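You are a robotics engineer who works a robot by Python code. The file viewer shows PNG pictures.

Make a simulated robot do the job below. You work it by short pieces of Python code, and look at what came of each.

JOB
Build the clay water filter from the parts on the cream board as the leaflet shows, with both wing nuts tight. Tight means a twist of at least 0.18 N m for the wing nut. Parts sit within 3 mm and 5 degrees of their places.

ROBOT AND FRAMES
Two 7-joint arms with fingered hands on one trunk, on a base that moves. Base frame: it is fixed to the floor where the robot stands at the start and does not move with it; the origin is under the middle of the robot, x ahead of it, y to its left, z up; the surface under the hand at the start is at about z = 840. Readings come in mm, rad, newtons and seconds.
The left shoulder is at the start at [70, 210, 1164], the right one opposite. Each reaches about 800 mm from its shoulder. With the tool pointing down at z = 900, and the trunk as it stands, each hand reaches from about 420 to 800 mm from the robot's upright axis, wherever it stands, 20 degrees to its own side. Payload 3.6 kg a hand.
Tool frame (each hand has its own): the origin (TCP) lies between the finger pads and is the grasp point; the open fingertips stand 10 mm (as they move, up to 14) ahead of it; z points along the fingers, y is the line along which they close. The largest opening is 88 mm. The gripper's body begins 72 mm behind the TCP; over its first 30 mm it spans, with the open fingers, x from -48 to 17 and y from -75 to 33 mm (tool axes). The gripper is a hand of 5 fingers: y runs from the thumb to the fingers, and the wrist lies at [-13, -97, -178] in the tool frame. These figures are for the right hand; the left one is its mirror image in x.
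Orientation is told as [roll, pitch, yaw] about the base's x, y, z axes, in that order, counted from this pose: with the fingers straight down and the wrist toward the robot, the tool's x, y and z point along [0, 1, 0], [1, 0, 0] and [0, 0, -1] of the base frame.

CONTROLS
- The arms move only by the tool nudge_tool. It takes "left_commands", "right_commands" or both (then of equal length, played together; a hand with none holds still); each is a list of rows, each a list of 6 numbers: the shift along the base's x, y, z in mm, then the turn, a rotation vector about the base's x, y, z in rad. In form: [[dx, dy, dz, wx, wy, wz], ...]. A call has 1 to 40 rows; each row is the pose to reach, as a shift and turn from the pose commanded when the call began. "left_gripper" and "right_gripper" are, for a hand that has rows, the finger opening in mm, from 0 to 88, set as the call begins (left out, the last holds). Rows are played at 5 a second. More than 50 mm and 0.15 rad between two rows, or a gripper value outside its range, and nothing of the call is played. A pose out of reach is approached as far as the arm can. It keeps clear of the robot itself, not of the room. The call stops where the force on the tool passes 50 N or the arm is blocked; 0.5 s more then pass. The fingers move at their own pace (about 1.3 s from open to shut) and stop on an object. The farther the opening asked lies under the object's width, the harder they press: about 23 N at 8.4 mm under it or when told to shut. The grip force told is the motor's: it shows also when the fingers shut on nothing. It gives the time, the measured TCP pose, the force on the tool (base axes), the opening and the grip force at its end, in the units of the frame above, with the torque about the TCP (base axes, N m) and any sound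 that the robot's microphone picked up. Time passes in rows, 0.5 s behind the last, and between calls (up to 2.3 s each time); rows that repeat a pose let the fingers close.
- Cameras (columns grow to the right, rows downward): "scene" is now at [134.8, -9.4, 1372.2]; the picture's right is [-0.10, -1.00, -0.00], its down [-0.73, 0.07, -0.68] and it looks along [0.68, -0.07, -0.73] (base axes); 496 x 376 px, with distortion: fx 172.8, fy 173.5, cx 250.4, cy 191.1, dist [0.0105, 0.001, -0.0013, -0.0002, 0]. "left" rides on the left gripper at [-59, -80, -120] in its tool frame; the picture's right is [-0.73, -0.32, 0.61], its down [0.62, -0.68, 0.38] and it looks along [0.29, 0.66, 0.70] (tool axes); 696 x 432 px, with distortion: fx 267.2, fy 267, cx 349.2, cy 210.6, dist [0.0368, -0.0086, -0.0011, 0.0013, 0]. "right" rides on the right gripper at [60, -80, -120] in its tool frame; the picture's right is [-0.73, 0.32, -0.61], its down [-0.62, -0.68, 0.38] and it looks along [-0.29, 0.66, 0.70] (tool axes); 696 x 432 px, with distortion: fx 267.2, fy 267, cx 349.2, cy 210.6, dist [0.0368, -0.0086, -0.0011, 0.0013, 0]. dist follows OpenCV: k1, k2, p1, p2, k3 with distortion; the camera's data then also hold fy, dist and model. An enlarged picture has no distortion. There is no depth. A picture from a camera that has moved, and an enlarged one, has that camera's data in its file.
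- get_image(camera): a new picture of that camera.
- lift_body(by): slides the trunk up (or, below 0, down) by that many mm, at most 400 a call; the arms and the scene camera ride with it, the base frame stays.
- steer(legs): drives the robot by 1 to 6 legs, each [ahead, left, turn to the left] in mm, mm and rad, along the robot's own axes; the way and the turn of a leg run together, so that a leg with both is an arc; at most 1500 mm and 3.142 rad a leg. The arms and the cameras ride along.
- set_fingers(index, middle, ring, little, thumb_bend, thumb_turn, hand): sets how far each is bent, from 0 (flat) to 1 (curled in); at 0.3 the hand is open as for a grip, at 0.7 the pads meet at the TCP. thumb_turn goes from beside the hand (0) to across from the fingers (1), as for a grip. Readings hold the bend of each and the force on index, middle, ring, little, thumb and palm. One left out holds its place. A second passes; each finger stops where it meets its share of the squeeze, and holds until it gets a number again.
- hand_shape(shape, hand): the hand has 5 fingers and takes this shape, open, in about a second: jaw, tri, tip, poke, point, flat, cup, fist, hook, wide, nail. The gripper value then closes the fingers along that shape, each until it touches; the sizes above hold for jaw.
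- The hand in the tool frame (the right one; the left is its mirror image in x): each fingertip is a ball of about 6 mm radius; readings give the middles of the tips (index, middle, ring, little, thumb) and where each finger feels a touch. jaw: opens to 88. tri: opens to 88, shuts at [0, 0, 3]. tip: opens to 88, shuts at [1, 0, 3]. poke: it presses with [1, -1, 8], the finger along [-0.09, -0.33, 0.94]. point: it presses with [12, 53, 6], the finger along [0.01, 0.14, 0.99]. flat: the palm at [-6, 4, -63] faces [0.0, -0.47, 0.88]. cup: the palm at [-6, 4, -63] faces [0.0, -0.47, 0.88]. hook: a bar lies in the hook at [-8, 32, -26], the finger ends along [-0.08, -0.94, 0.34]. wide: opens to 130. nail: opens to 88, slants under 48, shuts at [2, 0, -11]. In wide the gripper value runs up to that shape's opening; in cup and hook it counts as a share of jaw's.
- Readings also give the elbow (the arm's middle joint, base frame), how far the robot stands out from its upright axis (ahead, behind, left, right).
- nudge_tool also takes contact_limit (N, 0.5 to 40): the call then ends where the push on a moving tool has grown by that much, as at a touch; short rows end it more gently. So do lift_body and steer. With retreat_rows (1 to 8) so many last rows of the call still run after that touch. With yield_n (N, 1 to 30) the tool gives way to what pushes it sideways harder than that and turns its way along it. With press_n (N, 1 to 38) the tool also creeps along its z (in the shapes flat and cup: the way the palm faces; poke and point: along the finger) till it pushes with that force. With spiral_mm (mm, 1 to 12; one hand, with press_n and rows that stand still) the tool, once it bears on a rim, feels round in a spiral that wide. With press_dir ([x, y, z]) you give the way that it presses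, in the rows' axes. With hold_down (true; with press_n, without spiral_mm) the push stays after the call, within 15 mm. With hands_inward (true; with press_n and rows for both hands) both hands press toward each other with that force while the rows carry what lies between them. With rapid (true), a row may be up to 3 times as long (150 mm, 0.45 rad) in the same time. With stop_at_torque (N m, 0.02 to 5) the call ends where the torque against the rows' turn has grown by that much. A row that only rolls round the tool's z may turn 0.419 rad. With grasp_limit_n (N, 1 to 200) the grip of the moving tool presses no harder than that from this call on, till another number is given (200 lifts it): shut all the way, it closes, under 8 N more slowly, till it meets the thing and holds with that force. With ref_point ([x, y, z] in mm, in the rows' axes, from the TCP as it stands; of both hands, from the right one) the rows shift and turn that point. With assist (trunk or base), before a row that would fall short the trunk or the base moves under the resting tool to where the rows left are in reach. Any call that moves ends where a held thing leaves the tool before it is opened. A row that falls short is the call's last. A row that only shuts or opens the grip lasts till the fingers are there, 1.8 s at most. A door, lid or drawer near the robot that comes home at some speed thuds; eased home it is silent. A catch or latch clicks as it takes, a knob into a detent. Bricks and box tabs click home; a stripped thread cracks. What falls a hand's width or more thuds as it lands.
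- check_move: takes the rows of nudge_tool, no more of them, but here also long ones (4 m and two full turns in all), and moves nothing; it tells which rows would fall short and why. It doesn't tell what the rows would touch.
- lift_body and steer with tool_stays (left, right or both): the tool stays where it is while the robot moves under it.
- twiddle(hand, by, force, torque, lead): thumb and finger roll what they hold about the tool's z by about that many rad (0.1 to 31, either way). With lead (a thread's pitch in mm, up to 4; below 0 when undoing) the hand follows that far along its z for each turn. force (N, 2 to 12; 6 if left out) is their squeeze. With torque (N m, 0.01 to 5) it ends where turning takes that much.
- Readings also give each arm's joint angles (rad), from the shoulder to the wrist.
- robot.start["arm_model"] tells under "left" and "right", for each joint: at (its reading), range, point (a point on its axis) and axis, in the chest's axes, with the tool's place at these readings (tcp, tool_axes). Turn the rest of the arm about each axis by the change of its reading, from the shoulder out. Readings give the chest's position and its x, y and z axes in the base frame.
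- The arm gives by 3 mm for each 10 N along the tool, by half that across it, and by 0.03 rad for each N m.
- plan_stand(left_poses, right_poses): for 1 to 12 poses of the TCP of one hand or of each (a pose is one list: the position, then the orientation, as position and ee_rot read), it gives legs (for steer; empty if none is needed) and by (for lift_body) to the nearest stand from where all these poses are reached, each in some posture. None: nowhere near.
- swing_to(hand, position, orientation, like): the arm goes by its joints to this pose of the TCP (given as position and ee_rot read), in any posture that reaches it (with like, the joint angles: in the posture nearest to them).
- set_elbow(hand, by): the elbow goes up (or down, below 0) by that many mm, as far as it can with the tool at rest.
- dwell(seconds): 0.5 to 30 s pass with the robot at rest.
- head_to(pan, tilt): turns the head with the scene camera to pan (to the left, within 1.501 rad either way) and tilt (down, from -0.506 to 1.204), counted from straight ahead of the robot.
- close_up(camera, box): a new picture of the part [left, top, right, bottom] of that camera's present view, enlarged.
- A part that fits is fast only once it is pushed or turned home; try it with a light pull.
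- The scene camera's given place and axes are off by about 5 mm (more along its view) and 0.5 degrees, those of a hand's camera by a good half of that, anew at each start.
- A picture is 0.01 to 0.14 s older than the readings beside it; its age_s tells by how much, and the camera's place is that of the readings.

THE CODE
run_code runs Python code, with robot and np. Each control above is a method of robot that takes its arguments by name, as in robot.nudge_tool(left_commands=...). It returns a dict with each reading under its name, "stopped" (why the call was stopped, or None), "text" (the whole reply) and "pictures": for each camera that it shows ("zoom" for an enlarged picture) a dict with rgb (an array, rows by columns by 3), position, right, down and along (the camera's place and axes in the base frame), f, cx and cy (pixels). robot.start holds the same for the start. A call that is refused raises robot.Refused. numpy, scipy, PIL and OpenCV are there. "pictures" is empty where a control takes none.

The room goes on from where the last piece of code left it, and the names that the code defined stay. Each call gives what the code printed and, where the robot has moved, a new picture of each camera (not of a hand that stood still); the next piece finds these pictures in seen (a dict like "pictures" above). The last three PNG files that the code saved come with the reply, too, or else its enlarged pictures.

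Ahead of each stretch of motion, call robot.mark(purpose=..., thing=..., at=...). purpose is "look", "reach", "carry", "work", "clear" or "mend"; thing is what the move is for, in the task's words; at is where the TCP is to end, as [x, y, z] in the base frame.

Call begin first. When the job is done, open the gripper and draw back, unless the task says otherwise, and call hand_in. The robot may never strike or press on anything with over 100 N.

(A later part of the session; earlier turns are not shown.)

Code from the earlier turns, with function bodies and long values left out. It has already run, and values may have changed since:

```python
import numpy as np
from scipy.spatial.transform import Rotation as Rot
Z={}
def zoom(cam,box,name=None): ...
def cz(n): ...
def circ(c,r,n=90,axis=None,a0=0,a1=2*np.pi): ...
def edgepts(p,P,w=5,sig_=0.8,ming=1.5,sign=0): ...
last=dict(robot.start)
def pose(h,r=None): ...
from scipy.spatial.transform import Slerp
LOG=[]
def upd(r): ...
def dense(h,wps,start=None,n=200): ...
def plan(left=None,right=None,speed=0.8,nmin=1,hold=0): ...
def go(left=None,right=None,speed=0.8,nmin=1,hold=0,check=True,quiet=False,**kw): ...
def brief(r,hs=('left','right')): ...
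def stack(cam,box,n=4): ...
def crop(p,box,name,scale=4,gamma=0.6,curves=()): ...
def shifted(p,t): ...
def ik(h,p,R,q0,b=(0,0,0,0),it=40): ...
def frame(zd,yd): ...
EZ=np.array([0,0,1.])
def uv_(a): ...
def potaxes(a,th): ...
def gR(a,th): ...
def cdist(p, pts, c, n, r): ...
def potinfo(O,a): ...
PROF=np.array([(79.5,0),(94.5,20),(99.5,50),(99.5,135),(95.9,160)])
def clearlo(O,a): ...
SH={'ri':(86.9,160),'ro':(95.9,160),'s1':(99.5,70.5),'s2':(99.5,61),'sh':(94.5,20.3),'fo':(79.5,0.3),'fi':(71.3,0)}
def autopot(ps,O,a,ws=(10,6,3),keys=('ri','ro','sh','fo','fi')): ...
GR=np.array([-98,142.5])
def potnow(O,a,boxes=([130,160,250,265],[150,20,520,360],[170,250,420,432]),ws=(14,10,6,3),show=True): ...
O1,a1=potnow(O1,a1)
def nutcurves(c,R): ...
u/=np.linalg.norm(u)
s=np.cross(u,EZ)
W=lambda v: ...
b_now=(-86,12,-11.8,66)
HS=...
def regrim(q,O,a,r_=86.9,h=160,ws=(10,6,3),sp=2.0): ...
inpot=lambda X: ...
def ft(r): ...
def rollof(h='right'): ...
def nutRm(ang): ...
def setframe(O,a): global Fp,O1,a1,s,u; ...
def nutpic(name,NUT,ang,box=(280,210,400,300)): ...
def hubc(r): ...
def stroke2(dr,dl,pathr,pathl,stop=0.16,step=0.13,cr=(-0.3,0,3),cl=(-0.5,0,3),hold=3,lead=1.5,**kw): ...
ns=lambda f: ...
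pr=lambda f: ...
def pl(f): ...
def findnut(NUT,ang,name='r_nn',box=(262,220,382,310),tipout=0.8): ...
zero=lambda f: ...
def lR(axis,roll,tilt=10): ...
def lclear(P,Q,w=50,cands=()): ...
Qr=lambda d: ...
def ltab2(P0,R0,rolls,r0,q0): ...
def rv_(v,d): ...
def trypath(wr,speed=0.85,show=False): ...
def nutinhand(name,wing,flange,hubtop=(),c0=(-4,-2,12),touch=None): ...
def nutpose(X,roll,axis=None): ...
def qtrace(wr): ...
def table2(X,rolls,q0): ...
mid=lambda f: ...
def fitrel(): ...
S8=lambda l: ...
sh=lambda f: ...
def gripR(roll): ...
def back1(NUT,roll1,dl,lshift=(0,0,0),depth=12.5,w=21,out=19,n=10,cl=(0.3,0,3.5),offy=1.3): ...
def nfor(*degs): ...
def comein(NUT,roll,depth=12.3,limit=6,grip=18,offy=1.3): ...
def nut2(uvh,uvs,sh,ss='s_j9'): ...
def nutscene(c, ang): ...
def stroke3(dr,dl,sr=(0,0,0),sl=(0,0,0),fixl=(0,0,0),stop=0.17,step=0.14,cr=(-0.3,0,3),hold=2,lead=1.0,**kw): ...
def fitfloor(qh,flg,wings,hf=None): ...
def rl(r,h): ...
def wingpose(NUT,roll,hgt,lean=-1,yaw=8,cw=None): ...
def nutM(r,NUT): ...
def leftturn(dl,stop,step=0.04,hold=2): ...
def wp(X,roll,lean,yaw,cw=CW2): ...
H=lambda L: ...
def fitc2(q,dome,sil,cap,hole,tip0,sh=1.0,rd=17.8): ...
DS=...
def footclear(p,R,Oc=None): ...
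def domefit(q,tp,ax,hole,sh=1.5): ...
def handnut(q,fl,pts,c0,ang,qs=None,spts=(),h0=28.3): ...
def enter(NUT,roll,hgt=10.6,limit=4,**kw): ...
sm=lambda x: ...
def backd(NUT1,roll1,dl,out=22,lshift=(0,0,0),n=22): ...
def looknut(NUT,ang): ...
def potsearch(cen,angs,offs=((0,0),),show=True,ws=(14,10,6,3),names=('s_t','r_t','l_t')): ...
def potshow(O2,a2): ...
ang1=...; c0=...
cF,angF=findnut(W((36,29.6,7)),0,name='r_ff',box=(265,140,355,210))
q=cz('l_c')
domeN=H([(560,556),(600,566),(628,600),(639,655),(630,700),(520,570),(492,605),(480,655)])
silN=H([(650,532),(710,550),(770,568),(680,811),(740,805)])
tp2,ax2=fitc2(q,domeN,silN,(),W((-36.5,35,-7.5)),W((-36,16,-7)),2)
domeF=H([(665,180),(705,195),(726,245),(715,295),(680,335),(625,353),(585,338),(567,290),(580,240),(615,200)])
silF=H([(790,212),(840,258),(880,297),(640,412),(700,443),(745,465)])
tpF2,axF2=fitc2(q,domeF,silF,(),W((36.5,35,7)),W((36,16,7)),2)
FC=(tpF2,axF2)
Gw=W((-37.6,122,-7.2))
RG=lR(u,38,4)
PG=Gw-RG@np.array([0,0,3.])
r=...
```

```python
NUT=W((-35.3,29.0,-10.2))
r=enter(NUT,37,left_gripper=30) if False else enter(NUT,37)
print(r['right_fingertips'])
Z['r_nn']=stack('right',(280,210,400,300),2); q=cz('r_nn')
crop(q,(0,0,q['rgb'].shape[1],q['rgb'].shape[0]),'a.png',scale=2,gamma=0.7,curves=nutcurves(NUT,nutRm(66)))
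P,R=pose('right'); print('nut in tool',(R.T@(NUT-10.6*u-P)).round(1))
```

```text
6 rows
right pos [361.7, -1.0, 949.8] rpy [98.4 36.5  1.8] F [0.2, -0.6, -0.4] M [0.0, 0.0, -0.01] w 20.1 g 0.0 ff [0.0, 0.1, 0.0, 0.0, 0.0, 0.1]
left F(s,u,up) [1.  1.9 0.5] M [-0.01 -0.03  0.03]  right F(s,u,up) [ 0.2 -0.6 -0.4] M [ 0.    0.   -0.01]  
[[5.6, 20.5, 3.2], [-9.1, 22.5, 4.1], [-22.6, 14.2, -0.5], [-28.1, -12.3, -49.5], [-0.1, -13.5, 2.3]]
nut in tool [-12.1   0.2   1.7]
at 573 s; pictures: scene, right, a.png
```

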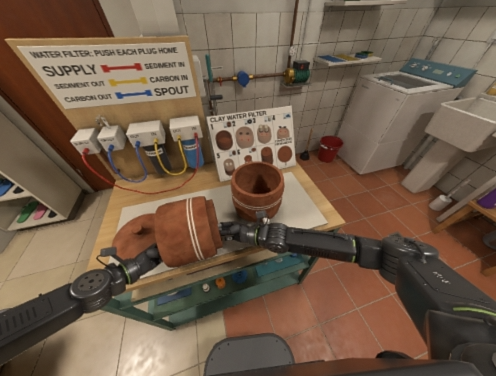

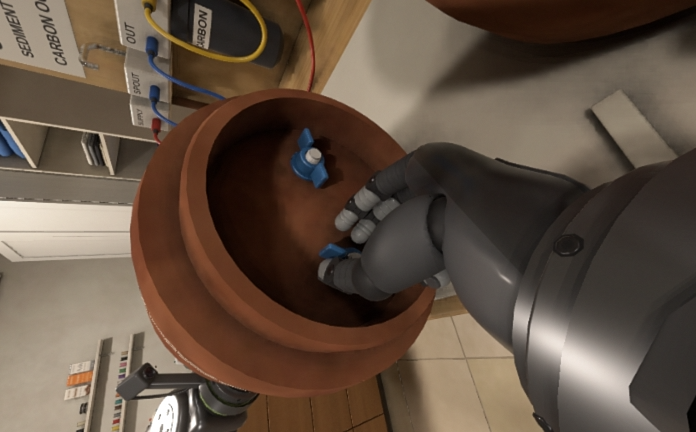

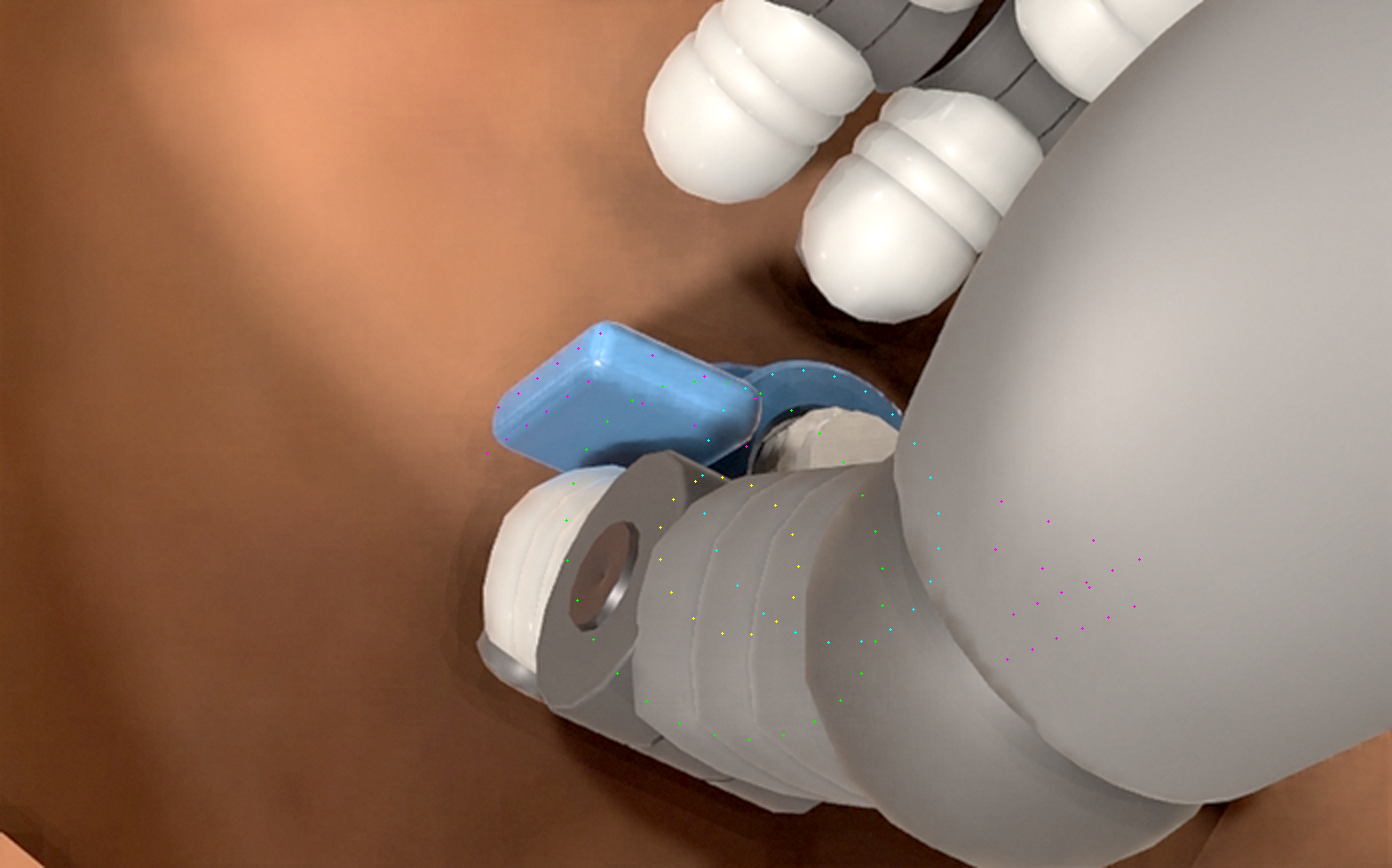

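```python
robot.mark(purpose='work',thing='wing nut',at=[round(float(v)) for v in pose('right')[0]])
r=upd(robot.set_fingers(hand='right',ring=0.76,thumb_bend=0.735)); brief(r); ft(r)
print('about nut',round(nutM(r,NUT),3),r['right_fingertips'],r['right_bend'])
Z['r_nn']=stack('right',(280,210,400,300),2); q=cz('r_nn')
crop(q,(0,0,q['rgb'].shape[1],q['rgb'].shape[0]),'a.png',scale=2,gamma=0.7,curves=nutcurves(NUT,nutRm(66)))
```

```text
left pos [353.9, 110.9, 943.2] rpy [-86.9  38.    4.5] F [1.2, 0.2, -0.2] M [-0.01, 0.0, 0.0] w 46.6 g 8.0 ff [4.7, 4.1, 0.1, 0.1, 6.3, 0.0]
right pos [361.8, -1.1, 950.2] rpy [98.7 36.6  1.9] F [-0.1, 0.4, 0.7] M [0.0, -0.29, -0.01] w 14.4 g 10.3 ff [0.0, 0.0, 9.9, 0.1, 10.0, 0.1]
  | left_touch: [[-6.6, 26.4, 2.8], [7.0, 26.6, 2.9], -, -, [0.7, -23.6, 3.0]] / right_touch: [-, -, [-24.9, 5.3, -1.8], -, [1.2, -4.2, 3.0]]
left F(s,u,up) [ 1.2  0.2 -0.2] M [-0.01 -0.    0.  ]  right F(s,u,up) [-0.1  0.4  0.7] M [ 0.   -0.29 -0.01]  
about nut -0.296 [[5.6, 20.5, 3.2], [-9.1, 22.5, 4.1], [-24.1, 8.0, -2.3], [-28.1, -12.3, -49.5], [0.4, -7.7, 3.3]] [0.56, 0.56, 0.7, 0.95, 0.71, 1.0]
at 574 s; pictures: scene, right, a.png
```

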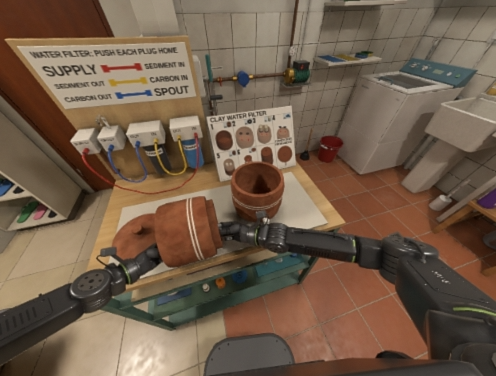

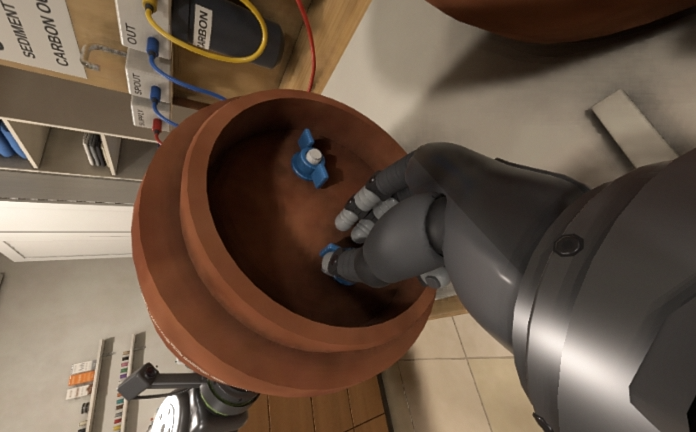

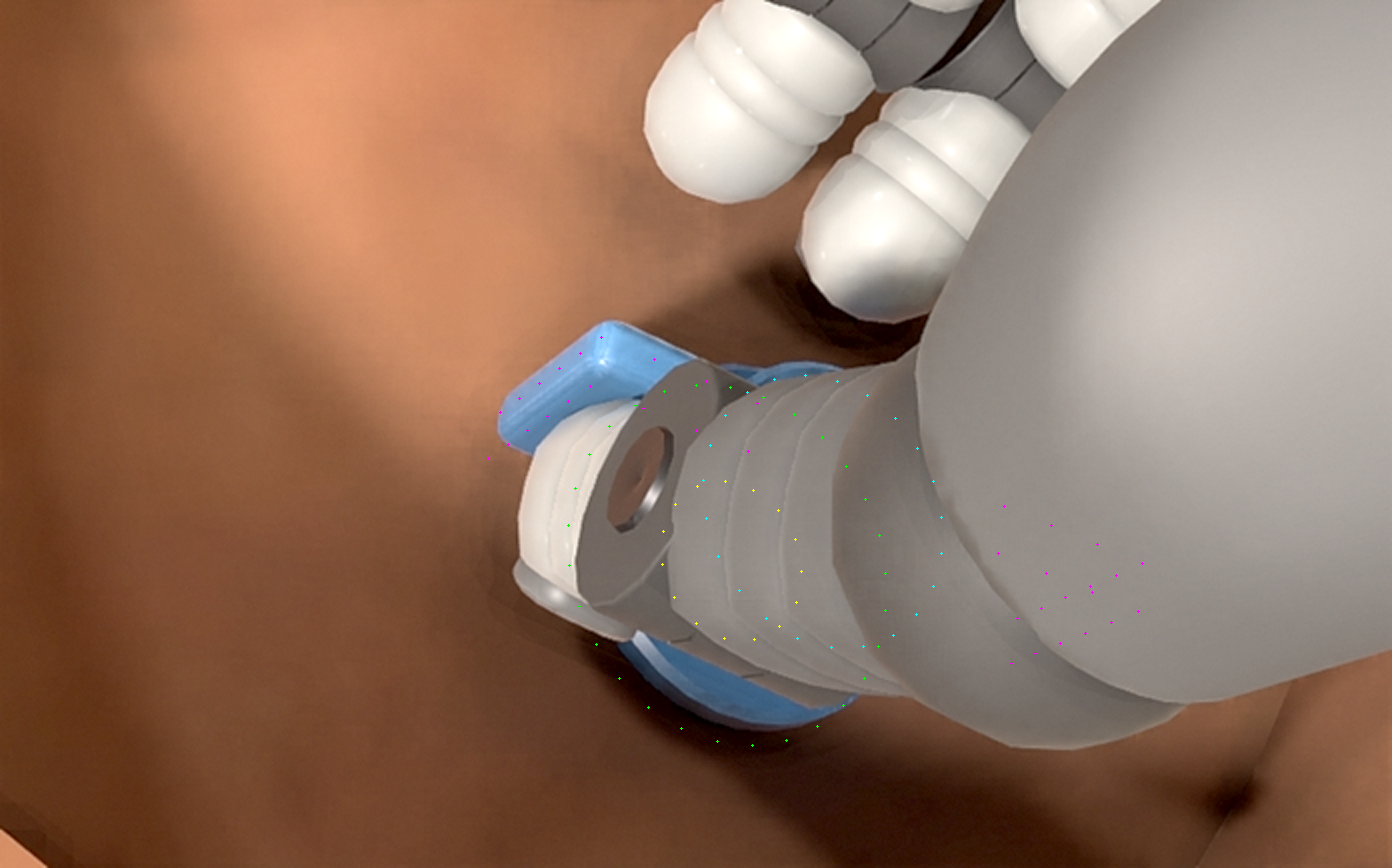

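```python
print('GR',GR,'b_now',b_now,SH)
for i,x in enumerate(LOG):
    if 'left_position' in x and x['left_gripper_width']<14 and x['left_grasp_force']>15 and x['time']<330:
        print(i,x['time'],x['left_position'],np.degrees(x['left_ee_rot']).round(),x['left_contact_force'],x['left_moment'],x['left_gripper_width'],x['left_finger forces'],np.round(x['left_joint angles'],2),x['robot x, y, heading'])
```

```text
GR [-98.  142.5] b_now (-86, 12, -11.8, 66) {'ri': (86.9, 160), 'ro': (95.9, 160), 's1': (99.5, 70.5), 's2': (99.5, 61), 'sh': (94.5, 20.3), 'fo': (79.5, 0.3), 'fi': (71.3, 0)}
69 190.4 [444.4, 20.7, 986.7] [-0.  0. -0.] [1.4, -1.7, -1.0] [0.01, -0.03, -0.04] 5.0 [12.6, 12.2, 0.0, 0.0, 21.1, 0.0] [ 1.87  0.6  -2.13  2.04  0.92 -1.21  1.86] [-85.9, 13.2, -0.206]
70 192.8 [463.3, 22.2, 1007.3] [0. 6. 0.] [-3.5, -0.2, -4.8] [-0.02, -0.04, 0.01] 3.2 [11.8, 9.5, 0.1, 0.1, 21.5, 0.0] [ 1.91  0.6  -2.1   1.9   1.15 -1.15  1.65] [-85.9, 13.2, -0.206]
71 196.7 [449.3, 31.9, 1069.7] [-0. 31.  4.] [1.3, -0.4, -12.1] [-0.05, 0.0, 0.0] 4.1 [13.8, 12.8, 0.1, 0.0, 17.4, 0.0] [ 2.02  0.56 -2.07  1.61  1.85 -1.28  1.21] [-85.9, 13.2, -0.206]
72 203.3 [393.3, 24.2, 1078.8] [-0. 50. 68.] [0.2, 0.7, -16.5] [0.05, -0.08, 0.0] 5.4 [14.0, 14.3, 0.0, 0.0, 15.1, 0.0] [ 2.18  0.74 -2.22  1.9   2.11 -1.09  2.28] [-85.9, 13.2, -0.206]
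73 204.7 [390.5, 12.9, 1078.9] [ 0. 50. 65.] [-0.3, 0.4, -16.7] [0.07, -0.03, 0.02] 5.5 [15.3, 14.4, 0.0, 0.0, 14.4, 0.0] [ 2.16  0.7  -2.2   1.88  2.13 -1.1   2.25] [-85.9, 13.2, -0.206]
74 209.4 [420.7, 99.4, 1062.0] [-0. 73. 65.] [-0.1, -0.1, -8.3] [0.04, -0.07, 0.05] 5.6 [13.1, 13.3, 0.0, 0.1, 18.5, 0.1] [ 1.94  1.04 -2.13  1.69  2.37 -1.16  1.71] [-85.9, 13.2, -0.206]
75 212.8 [430.2, 132.4, 1047.7] [ 0. 84. 66.] [-0.4, 0.3, -6.6] [0.09, 0.14, -0.05] 4.0 [20.7, 11.1, 0.1, 0.1, 22.2, 0.1] [ 1.78  1.1  -2.07  1.55  2.54 -1.22  1.48] [-85.9, 13.2, -0.206]
76 213.6 [429.4, 132.7, 1047.7] [-4. 84. 63.] [1.6, 1.6, -0.7] [-0.03, -0.07, 0.05] 6.0 [19.7, 20.6, 0.0, 0.1, 22.8, 0.0] [ 1.78  1.11 -2.06  1.55  2.54 -1.22  1.47] [-85.9, 13.3, -0.206]
79 221.2 [420.6, 138.0, 1042.3] [ 1. 86. 86.] [-0.8, -0.3, 0.4] [0.02, -0.01, 0.0] 1.0 [10.4, 12.2, 0.1, 0.0, 21.6, 0.0] [ 1.72  1.31 -2.    1.8   2.43 -0.94  1.74] [-85.9, 13.2, -0.206]
80 226.0 [450.7, 125.0, 1052.7] [-4. 86. 62.] [-1.4, -7.8, 4.9] [0.0, -0.06, 0.02] 0.0 [8.5, 9.9, 0.1, 0.1, 23.5, 0.0] [ 1.7   1.04 -1.98  1.42  2.57 -1.28  1.44] [-85.9, 13.2, -0.206]
81 231.2 [403.7, 19.7, 1078.5] [ 1. 50. 66.] [0.5, 0.0, -17.8] [0.12, 0.03, 0.03] 0.0 [16.0, 14.4, 0.1, 0.0, 16.2, 0.0] [ 2.07  0.74 -2.09  1.83  2.07 -1.18  2.26] [-85.9, 13.2, -0.206]
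82 236.8 [453.7, 127.6, 1045.8] [-1. 84. 65.] [1.6, 1.4, -5.3] [0.12, 0.1, -0.03] 0.0 [14.6, 12.2, 0.0, 0.0, 22.8, 0.1] [ 1.66  1.04 -1.92  1.42  2.52 -1.28  1.46] [-85.9, 13.2, -0.206]
at 574 s; pictures: none, as the robot has not moved
```

```python
A0=0.8; setframe((389.6,-16.8,950.6),uv_(A0)[0]); O_=O1.copy()
Pl,Rl=pose('left'); Pr,Rr0=pose('right')
RT=gR(A0,89); PT=W((0,136.5,94.3))
wlB=[(Pl+4*u,Rl),(Pl+38*u+2*s+3*EZ,lR(u,42,3)),(W((-22,182,40)),lR(u,65,1)),(PT+42*u,RT)]
D_=dense('left',wlB); print([lclear(D_[1][i],D_[2][i].as_matrix(),56,[FC,(tp2,ax2)])[:3] for i in range(0,200,16)])
RW=frame((0,0,-1),(0.26,0.97,0)); PW=np.array([375,-85,1110.])
wrB=[(Pr-4*u,Rr0),(Pr-42*u+[-4,0,4],Rr0),(np.array([345,-75,1030.]),Slerp([0,1],Rot.from_matrix([Rr0,RW]))(0.45).as_matrix()),(PW,RW)]
trypath(wrB); D_=dense('right',wrB); print([footclear(D_[1][i],D_[2][i].as_matrix())[0] for i in range(0,200,15)])
print(robot.check_move(**plan(wlB,wrB,0.8))['text'][:300])
# the pot as it hangs from the pinch
GP=np.array([-94.3,138.0]); LID=np.array([476.4,259.4])
def potfrom(P,a,th):
    rad,ax_=potaxes(a,th); return P-GP[0]*rad-GP[1]*ax_,ax_
def potclear(P,a,th):
    O,ax_=potfrom(np.array(P,float),a,th); X=np.vstack([circ(O+h*ax_,r_,120,ax_) for r_,h in list(PROF)+[(99.5,90),(97,35),(79.5,20)]])
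    d=np.linalg.norm(X[:,:2]-LID,axis=1); top=np.where(d<19,903,866+14*(1-d/99)); dl=np.hypot(np.maximum(d-99,0),np.maximum(X[:,2]-top,0))
    return dict(low=round(X[:,2].min()-851.3,1),lo=round(clearlo(O,ax_)),lid=round(dl.min()),xmax=round(X[:,0].max()))
def gh(th):
    t=np.radians(th); return ((PROF[:,0]-GP[0])*np.sin(t)+(GP[1]-PROF[:,1])*np.cos(t)).max()
for P,a,th in (((391,120,0),1,90),((392,104,0),1,80),((395,85,0),3,70),((402,68,0),10,60),((420,62,8),25,55),((470,66,10),52,55),((520,72,8),76,55)):
    P=np.array(P,float); P[2]+=851.3+gh(th); print(P.round(),a,th,potclear(P,a,th),potclear(P,a,th+4)['low'])
```

```text
[[10, 16, 5], [12, 21, 10], [14, 29, 21], [16, 31, 27], [16, 33, 30], [15, 34, 32], [13, 34, 33], [11, 34, 33], [11, 35, 33], [12, 35, 35], [15, 36, 38], [21, 38, 43], [28, 40, 48]]
23 [ 4. 42. 36.] every row is in reach
[14, 32, 37, 42, 42, 38, 38, 39, 40, 43, 48, 54, 61, 67]
every row is in reach
left fingertips at the last pose, as now bent (base frame): [[398.0, 156.0, 1014.0], [383.0, 157.0, 1014.0], [371.0, 215.0, 1051.0], [361.0, 219.0, 1051.0], [391.0, 157.0, 1073.0]]
right fingertips at the last pose, as now bent (base frame): [[374.0, -63.0, 1107.0], [388.0, -66
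[ 391.  120. 1045.] 1 90 {'low': np.float64(0.0), 'lo': 72, 'lid': 25, 'xmax': 490} 0.7
[ 392.  104. 1058.] 1 80 {'low': np.float64(0.0), 'lo': 68, 'lid': 22, 'xmax': 492} 4.5
[ 395.   85. 1069.] 3 70 {'low': np.float64(0.0), 'lo': 61, 'lid': 36, 'xmax': 496} 3.8
[ 402.   68. 1074.] 10 60 {'low': np.float64(0.0), 'lo': 57, 'lid': 43, 'xmax': 508} 1.1
[ 420.   62. 1082.] 25 55 {'low': np.float64(8.0), 'lo': 54, 'lid': 49, 'xmax': 540} 7.8
[ 470.   66. 1084.] 52 55 {'low': np.float64(10.0), 'lo': 49, 'lid': 43, 'xmax': 600} 9.8
[ 520.   72. 1082.] 76 55 {'low': np.float64(8.0), 'lo': 59, 'lid': 32, 'xmax': 648} 7.7
at 574 s; pictures: scene
```

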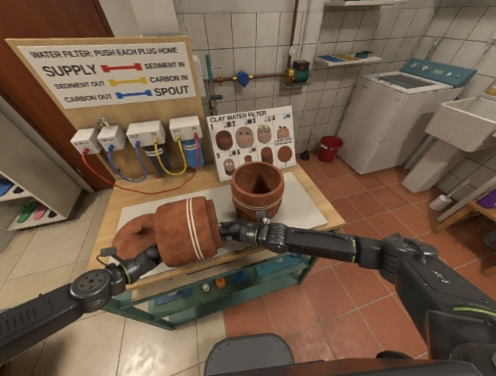

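```python
def hand_vs_pot(h,p,R,O,a):
    sg=1 if h=='right' else -1; S_=HS+DS
    X=np.array([p+R@(np.array(c)*[sg,1,1]) for c,_ in S_]); rr=np.array([x for _,x in S_]); d=X-O; hh=d@a; rad=np.linalg.norm(d-np.outer(hh,a),axis=1)
    return round((np.hypot(np.maximum(np.maximum(-hh,hh-160),0),np.maximum(rad-99.5,0))-rr).min())
SL=Slerp([0,1],Rot.from_matrix([Rr0,RW]))
wrB=[(Pr-4*u,Rr0),(Pr-42*u+[-8,0,6],Rr0),(np.array([335,-62,1030.]),SL(0.25).as_matrix()),(np.array([352,-78,1090.]),SL(0.65).as_matrix()),(PW,RW)]
trypath(wrB); D_=dense('right',wrB); print([hand_vs_pot('right',D_[1][i],D_[2][i].as_matrix(),O1,u) for i in range(0,200,15)])
robot.mark(purpose='clear',thing='wing nut',at=[round(float(v)) for v in PW])
r=upd(robot.set_fingers(hand='right',ring=0.62,thumb_bend=0.625)); brief(r,['right']); print(r['right_fingertips'])
```

```text
23 [23. 42. 48.] every row is in reach
[-7, 20, 27, 30, 31, 33, 38, 45, 51, 56, 60, 65, 67, 68]
right pos [361.8, -1.1, 950.0] rpy [98.7 37.   1.9] F [0.8, 0.0, 0.9] M [-0.03, 0.01, 0.02] w 22.8 g 0.0 ff [0.0, 0.1, 0.1, 0.0, 0.0, 0.0]
[[5.6, 20.5, 3.2], [-9.1, 22.5, 4.1], [-23.3, 15.9, -0.4], [-28.1, -12.3, -49.5], [-0.6, -16.0, 3.2]]
at 575 s; pictures: scene, right
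```

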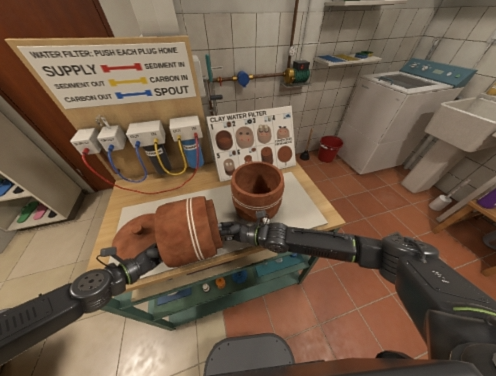

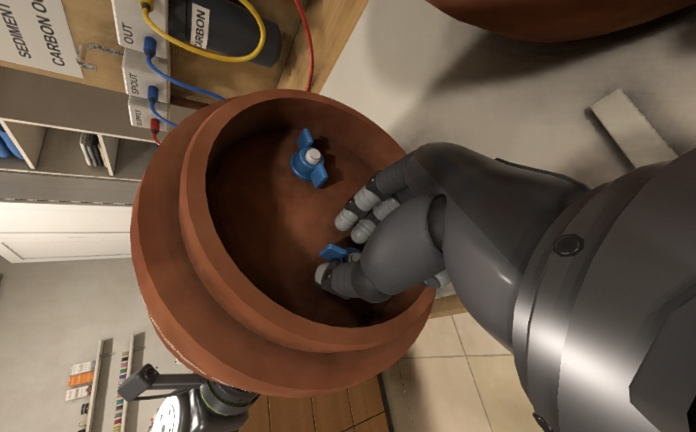

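```python
robot.mark(purpose='reach',thing='upper pot',at=[round(float(v)) for v in PT])
r=go(left=wlB,right=wrB,speed=0.8,left_gripper=56,grasp_limit_n=200); ft(r)
O_,a_=potnow(O1,u,boxes=([120,165,240,275],[150,100,600,432],[100,0,696,432]),ws=(8,5,3),show=True)
```

```text
24 rows
left pos [391.9, 158.4, 1044.7] rpy [ 8.9 89.  97.8] F [0.3, -0.8, 0.1] M [0.0, 0.03, 0.0] w 56.2 g 0.0 ff [0.1, 0.0, 0.1, 0.0, 0.1, 0.0]
right pos [374.6, -84.2, 1111.0] rpy [ 0.2  0.  75.1] F [-0.5, 0.2, 0.2] M [0.02, -0.03, 0.01] w 21.8 g 0.0 ff [0.0, 0.0, 0.0, 0.0, 0.0, 0.0]
left F(s,u,up) [ 0.3 -0.8  0.1] M [-0.    0.03  0.  ]  right F(s,u,up) [-0.5  0.2  0.2] M [ 0.02 -0.03  0.01]  
0.63 tilt 90.4 a 0.2 low 849.1 O [388.786 -16.018 949.528]
at 580 s; pictures: scene, right, left, a.png, b.png, c.png
```

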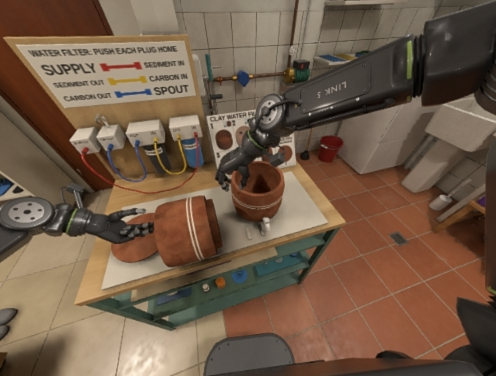

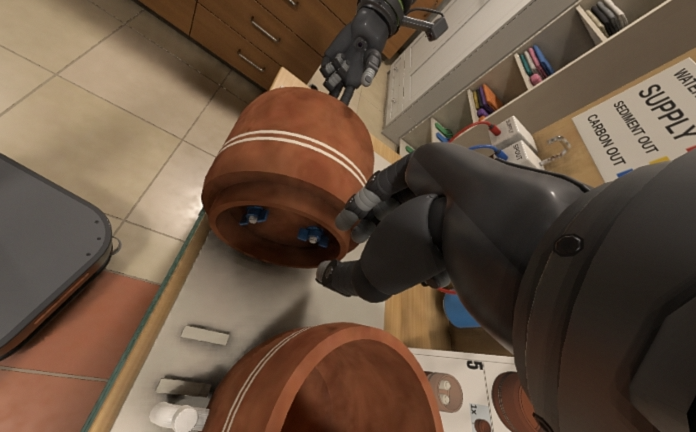

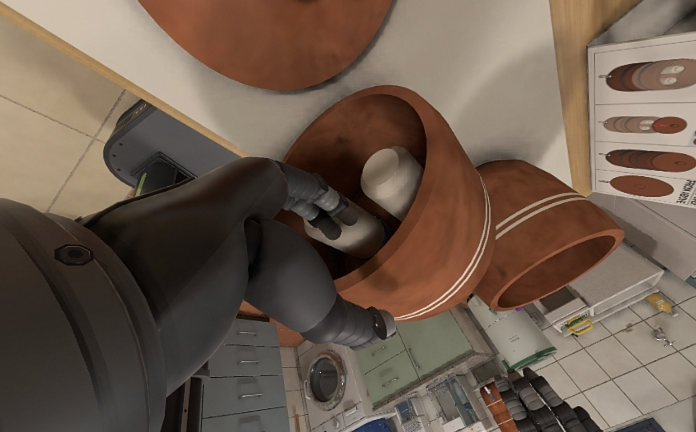

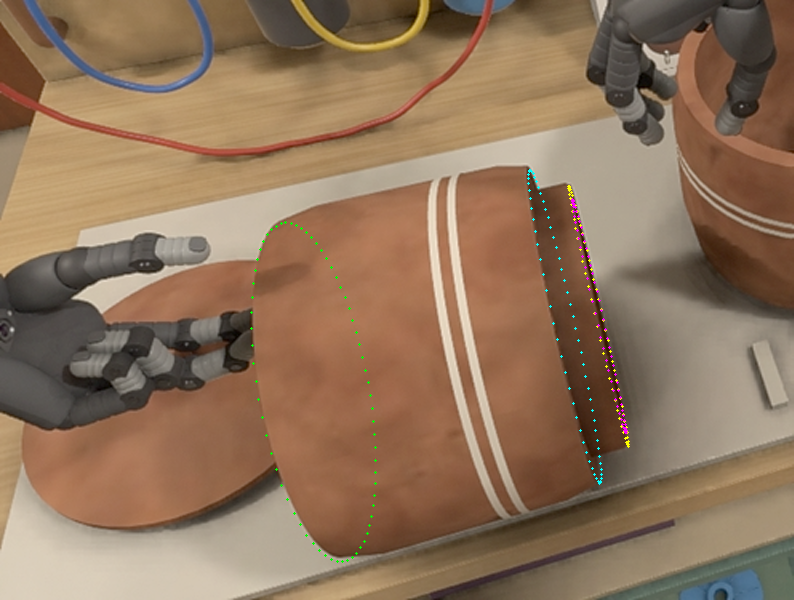

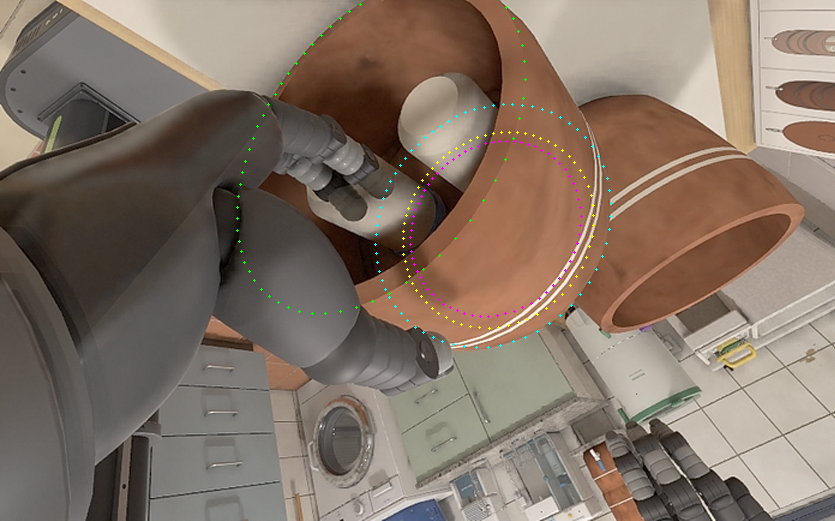

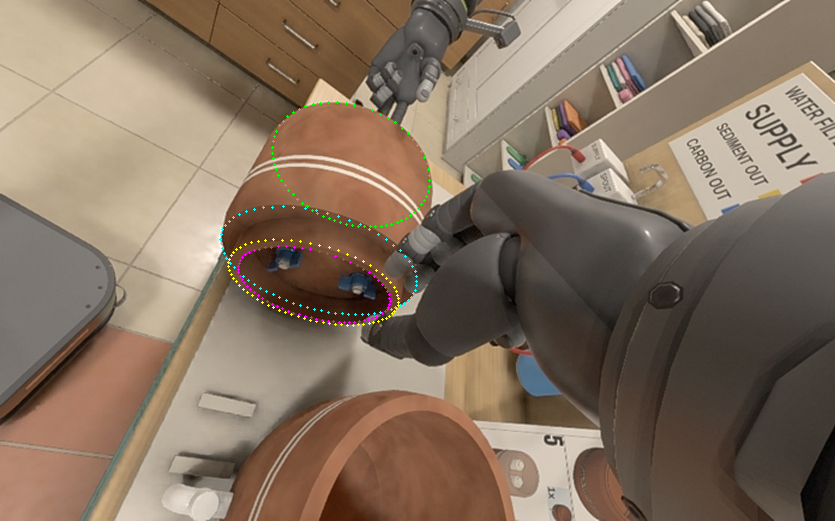

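```python
PT=W((-0.8,136.5,94.0))
r=go(left=[(PT,RT)],speed=0.6,nmin=6,contact_limit=5,left_gripper=28)
if not r['stopped']:
    r=upd(robot.nudge_tool(left_commands=[[0]*6]*4,left_gripper=0)); brief(r,['left']); print(r['left_fingertips'])
Z['s_k']=stack('scene',(130,185,210,250),2); crop(cz('s_k'),(0,0,Z['s_k']['rgb'].shape[1],Z['s_k']['rgb'].shape[0]),'a.png',scale=2,gamma=0.7)
```

```text
6 rows
left pos [389.9, 119.2, 1044.9] rpy [ 15.2  89.1 104.2] F [0.1, 0.3, -0.2] M [0.02, -0.06, 0.01] w 28.4 g 0.0 ff [0.0, 0.0, 0.0, 0.0, 0.1, 0.0]
left pos [391.4, 120.2, 1044.7] rpy [ 6.2 89.2 95.4] F [2.5, -0.9, 1.0] M [0.03, -0.1, 0.01] w 6.8 g 23.9 ff [11.0, 11.2, 0.0, 0.0, 21.9, 0.0]
  | left_touch: [[-6.4, 6.3, 2.6], [11.4, 6.4, 1.3], -, -, [0.3, -2.1, 1.8]]
[[-7.7, 8.9, 3.3], [11.9, 8.8, 1.9], [20.2, -6.9, -52.0], [32.0, -6.2, -57.6], [0.5, -7.4, 1.3]]
at 585 s; pictures: scene, left, a.png
```

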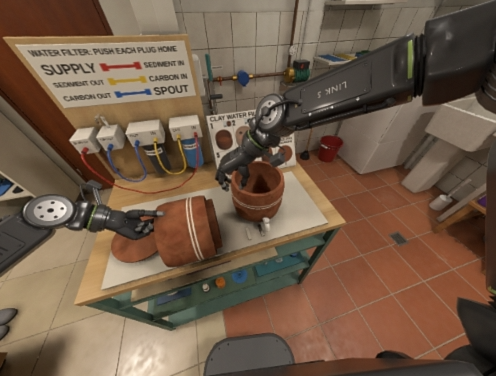

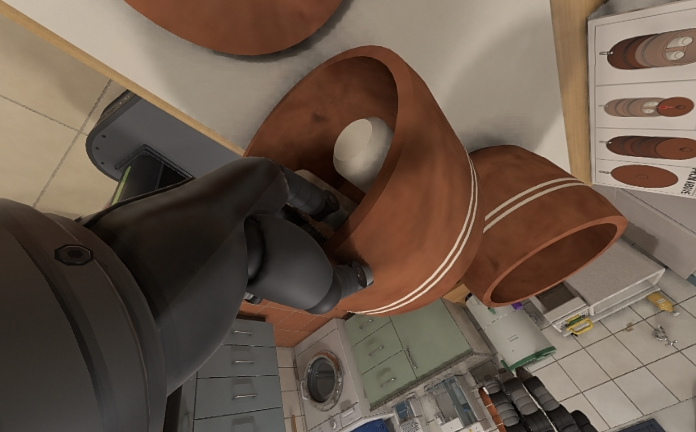

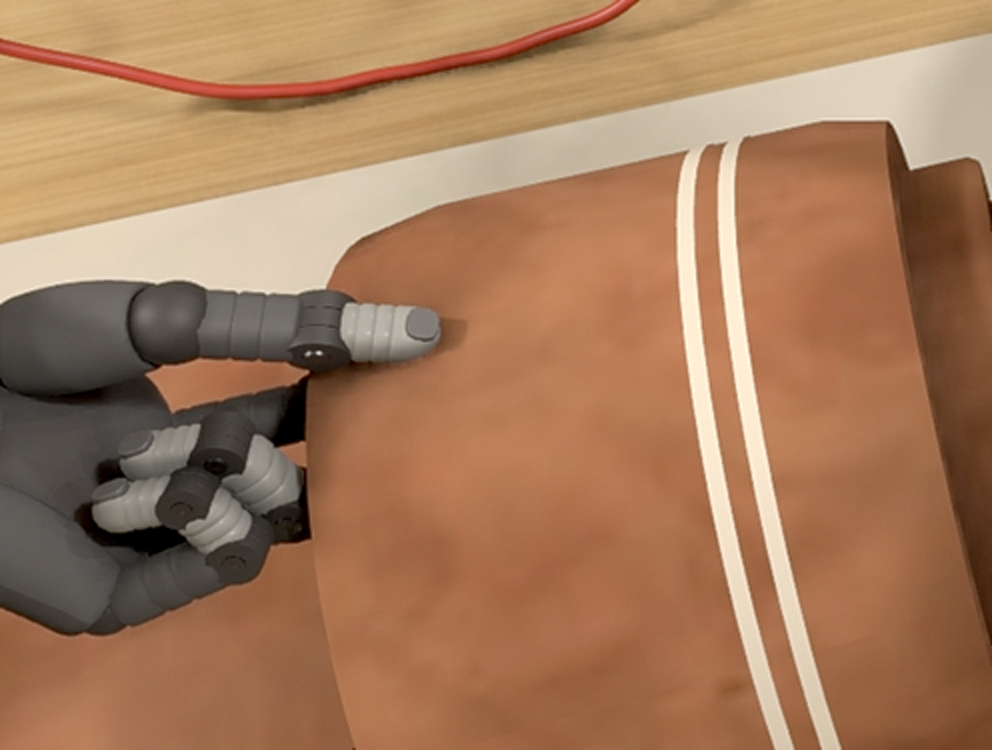

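```python
GP=np.array([-94.3,136.5])
def wpt(xy,a,th,dz,pit): return np.array([xy[0],xy[1],851.3+gh(th)+dz]),gR(a,pit)
wl=[wpt((392,102),1,80,0.5,79),wpt((394,78),2,70,1.5,68),wpt((399,61),7,61,4,58),wpt((411,56),17,56,10,52)]
for (p,R),a,th in zip(wl,(1,2,7,17),(80,70,61,56)): print(p.round(),potclear(p,a,th))
robot.mark(purpose='carry',thing='upper pot',at=[round(float(v)) for v in wl[-1][0]])
r=go(left=wl,speed=0.35,hold=1); print(r['left_fingertips'])
zoom('scene',(120,150,260,275),'s_t'); zoom('left',(150,0,600,432),'l_t'); zoom('right',(100,0,560,432),'r_t')
P,R=pose('left'); best=[]
for th in (53,57):
    O2,a2=potfrom(P,17,th); O2,a2,e=autopot([cz('s_t'),cz('r_t'),cz('l_t')],O2,a2,ws=(14,10,6,3)); print(e,end=' '); potinfo(O2,a2); best.append((e,O2,a2))
e,O2,a2=min(best,key=lambda z:z[0]); potshow(O2,a2); d=P-O2; print('pinch h',d@a2,'r',np.linalg.norm(d-(d@a2)*a2))
```

```text
[ 392.  102. 1058.] {'low': np.float64(0.5), 'lo': 68, 'lid': 23, 'xmax': 492}
[ 394.   78. 1070.] {'low': np.float64(1.5), 'lo': 56, 'lid': 40, 'xmax': 495}
[ 399.   61. 1077.] {'low': np.float64(4.0), 'lo': 51, 'lid': 50, 'xmax': 503}
[ 411.   56. 1083.] {'low': np.float64(10.0), 'lo': 50, 'lid': 57, 'xmax': 525}
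18 rows
left pos [411.4, 55.5, 1082.0] rpy [ 0.1 52.1 73.3] F [-0.3, -0.3, -18.6] M [0.01, 0.03, -0.01] w 6.5 g 22.9 ff [14.0, 14.6, 0.1, 0.1, 13.4, 0.0]
  | left_touch: [[-6.3, 11.1, 5.0], [3.7, 12.4, 3.9], -, -, [-0.1, 2.8, 0.1]]
[[-6.7, 13.7, 4.0], [4.0, 15.3, 4.9], [21.5, -4.1, -55.2], [31.9, -5.5, -58.8], [0.4, -1.2, -0.5]]
0.59 tilt 57.3 a 18.8 low 852.6 O [390.604  -1.251 921.379]
0.59 tilt 58.3 a 19.9 low 851.8 O [388.18   -1.632 921.653]
pinch h 137.56671977392492 r 102.60426121225642
at 589 s; pictures: scene, left, a.png, b.png, c.png
```

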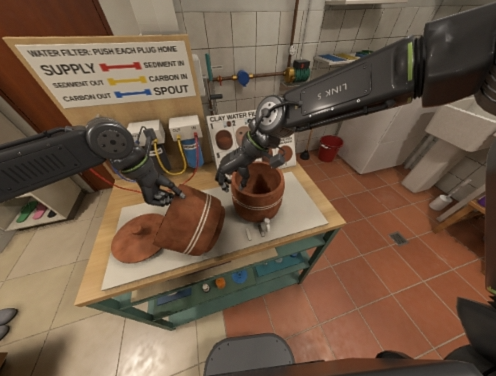

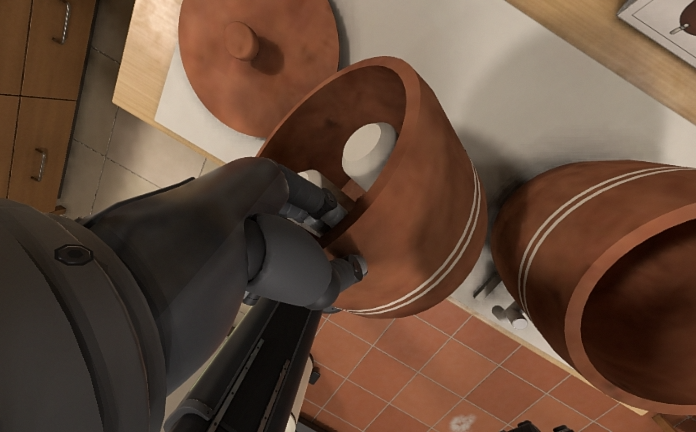

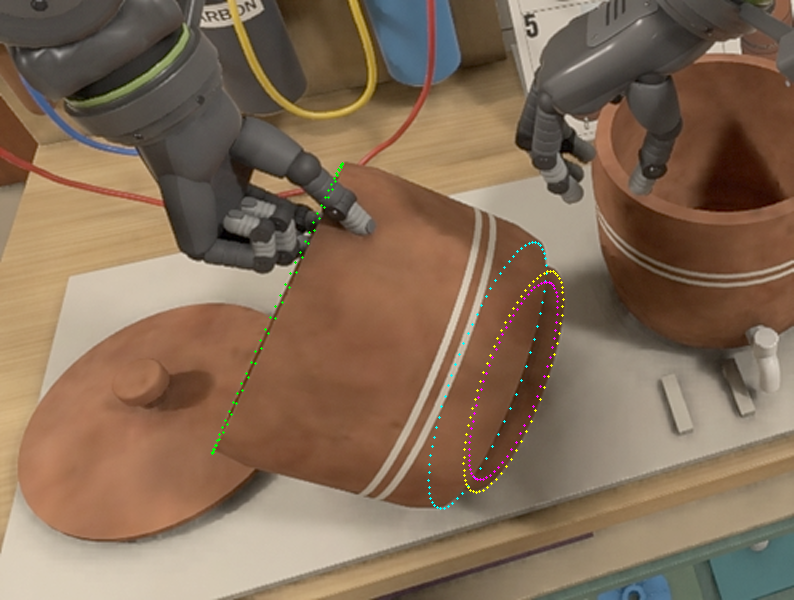

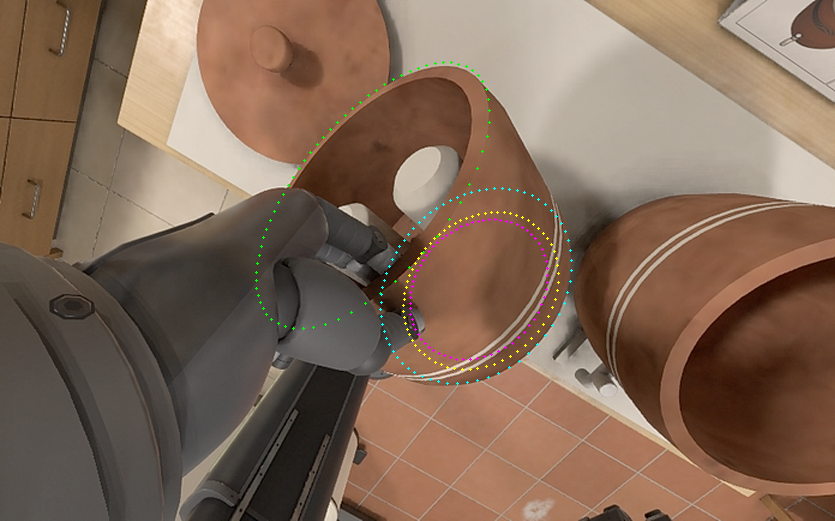

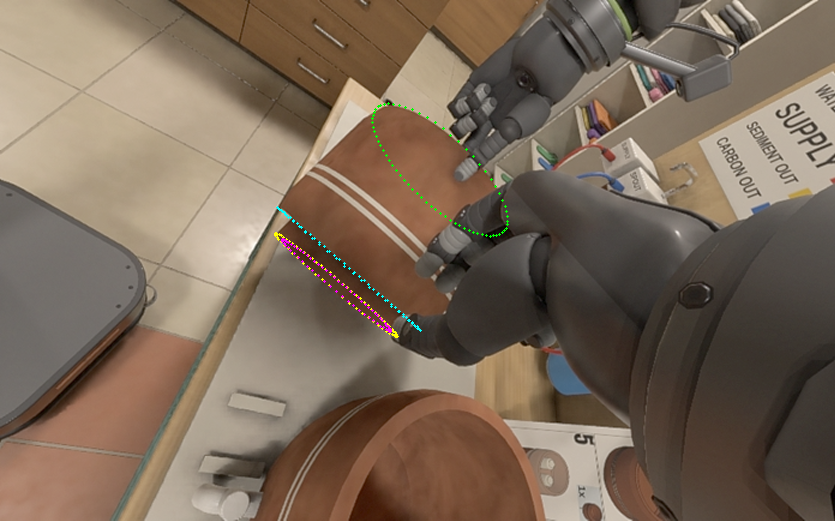

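```python
O2,a2=np.mean([b[1] for b in best],0),np.mean([b[2] for b in best],0); a2/=np.linalg.norm(a2)
Z['l_c']=stack('left',(300,90,440,230),3); q=cz('l_c'); t=regrim(cz('l_t'),O2,a2); q=shifted(q,t); print(t)
sa=np.cross(a2,EZ); sa/=np.linalg.norm(sa); upv=np.cross(sa,a2)
res=[]
for az in np.arange(-10,35,1.0):
  for rr in (34,36,38):
    c=O2+143*a2+rr*(np.cos(np.radians(az))*sa+np.sin(np.radians(az))*upv)
    e_=edgepts(q,circ(c,17.8,40,a2),6,ming=0.5)
    if len(e_)>15: res.append((np.mean(np.minimum(abs(cdist(q,e_,c,a2,17.8)),1.0))+0.03*(40-len(e_)),az,rr))
print(sorted(res)[:5]); _,az,rr=min(res)
cs=[circ(O2+143*a2+sg*rr*(np.cos(np.radians(az))*sa+np.sin(np.radians(az))*upv),17.8,40,a2) for sg in (1,-1)]
crop(q,(0,0,q['rgb'].shape[1],q['rgb'].shape[0]),'a.png',scale=2,gamma=0.6,curves=cs)
```

```text
[ 1.071 -0.109  0.016]
[(np.float64(0.8831347409356795), np.float64(12.0), 34), (np.float64(0.894698382944199), np.float64(-6.0), 36), (np.float64(0.9635405088947221), np.float64(21.0), 34), (np.float64(0.9787626733202937), np.float64(-8.0), 36), (np.float64(0.9791754961697865), np.float64(-5.0), 36)]
at 589 s; pictures: a.png
```

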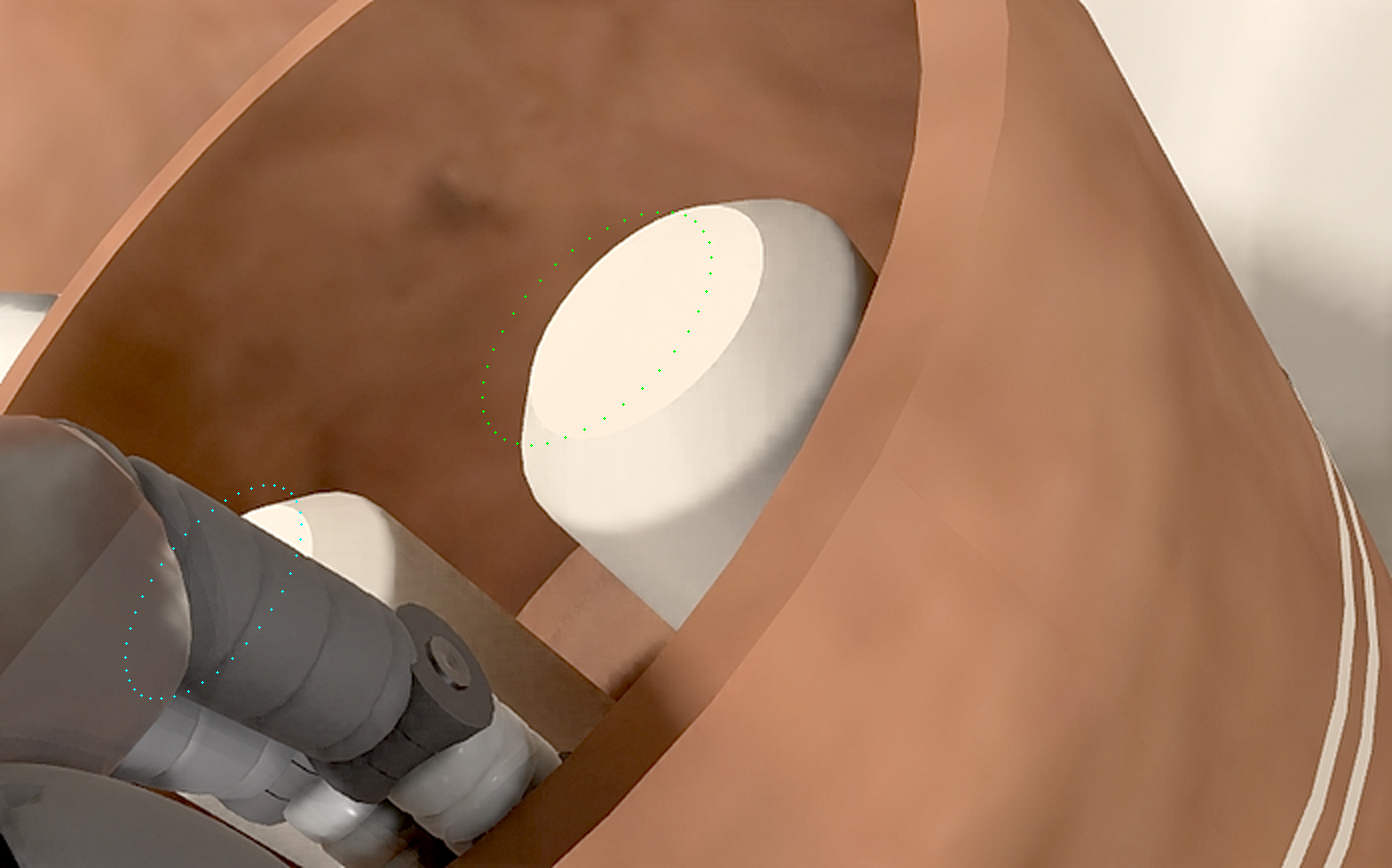

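```python
def arcpose(cen,a,th,lead=2.0):
    uu,_=uv_(a); piv=np.r_[cen,851.3]+79.5*uu; t=np.radians(th); rr=94.5+3.5*np.sin(t); hh=137.5
    if th<=53.13: al=hh*np.sin(t)-(79.5+rr)*np.cos(t); z=hh*np.cos(t)+(79.5+rr)*np.sin(t)
    else: al=25+(hh-20)*np.sin(t)-(94.5+rr)*np.cos(t); z=(hh-20)*np.cos(t)+(94.5+rr)*np.sin(t)
    return piv+al*uu+z*EZ,gR(a-lead,th*52/57.5)
def uprightpath(cen,a):
    P,R=pose('left'); pe,Re=arcpose(cen,a,57.5); zc=1090
    w1=[(np.r_[P[:2]+0.12*(pe[:2]-P[:2]),zc-2],gR(17+0.12*(a-19),52)),(np.r_[P[:2]+0.85*(pe[:2]-P[:2]),zc],gR(17+0.85*(a-19),52)),(pe+3*EZ,Re)]
    w2=[arcpose(cen,a,th) for th in (55,50,44,37,30,22,15,8,0)]
    return w1,w2
for cen,a in (((440,52),77),((420,50),77),((425,45),65)):
    w1,w2=uprightpath(np.array(cen,float),a); q_=np.array(last['left_joint angles']); o=[]
    for p,R in w1+w2:
        q_,err,mg,j,Pj=ik('left',p,R,q_,b_now); o.append((int(err),round(float(mg),2),j))
    print(cen,a,w1[-1][0].round(),o); print(robot.check_move(**plan(w1+w2,None,0.9))['text'].split('\n')[0][:400])
```

```text
(440, 52) 77 [ 538.   75. 1079.] [(0, 0.25, 5), (0, -0.1, 5), (0, -0.25, 5), (0, -0.11, 5), (0, 0.04, 5), (0, 0.14, 5), (0, 0.22, 5), (0, 0.27, 5), (0, 0.28, 5), (0, 0.28, 5), (0, 0.24, 2), (0, 0.17, 2)]
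left hand would fall short: row 8, 9 (row 8: joint 3, 6 at its end (1 is at the shoulder); short by 18.0 mm and 0.122 rad; another posture of the arm reaches the last pose; with assist the robot looks for a place from which the rows are in reach)
(420, 50) 77 [ 518.   73. 1079.] [(0, 0.25, 5), (0, -0.04, 5), (0, -0.13, 5), (0, -0.04, 5), (0, 0.08, 5), (0, 0.17, 5), (0, 0.23, 5), (0, 0.27, 5), (0, 0.28, 5), (0, 0.27, 2), (0, 0.23, 2), (0, 0.17, 2)]
left hand would fall short: row 8 (row 8: joint 3, 6 at its end (1 is at the shoulder); short by 6.0 mm and 0.035 rad; another posture of the arm reaches the last pose; with assist the robot looks for a place from which the rows are in reach)
(425, 45) 65 [ 516.   87. 1079.] [(0, 0.26, 5), (0, 0.01, 5), (0, -0.05, 5), (0, 0.01, 5), (0, 0.1, 5), (0, 0.17, 5), (0, 0.22, 5), (0, 0.25, 5), (0, 0.27, 5), (0, 0.25, 2), (0, 0.22, 2), (0, 0.18, 2)]
every row is in reach
at 589 s; pictures: scene
```

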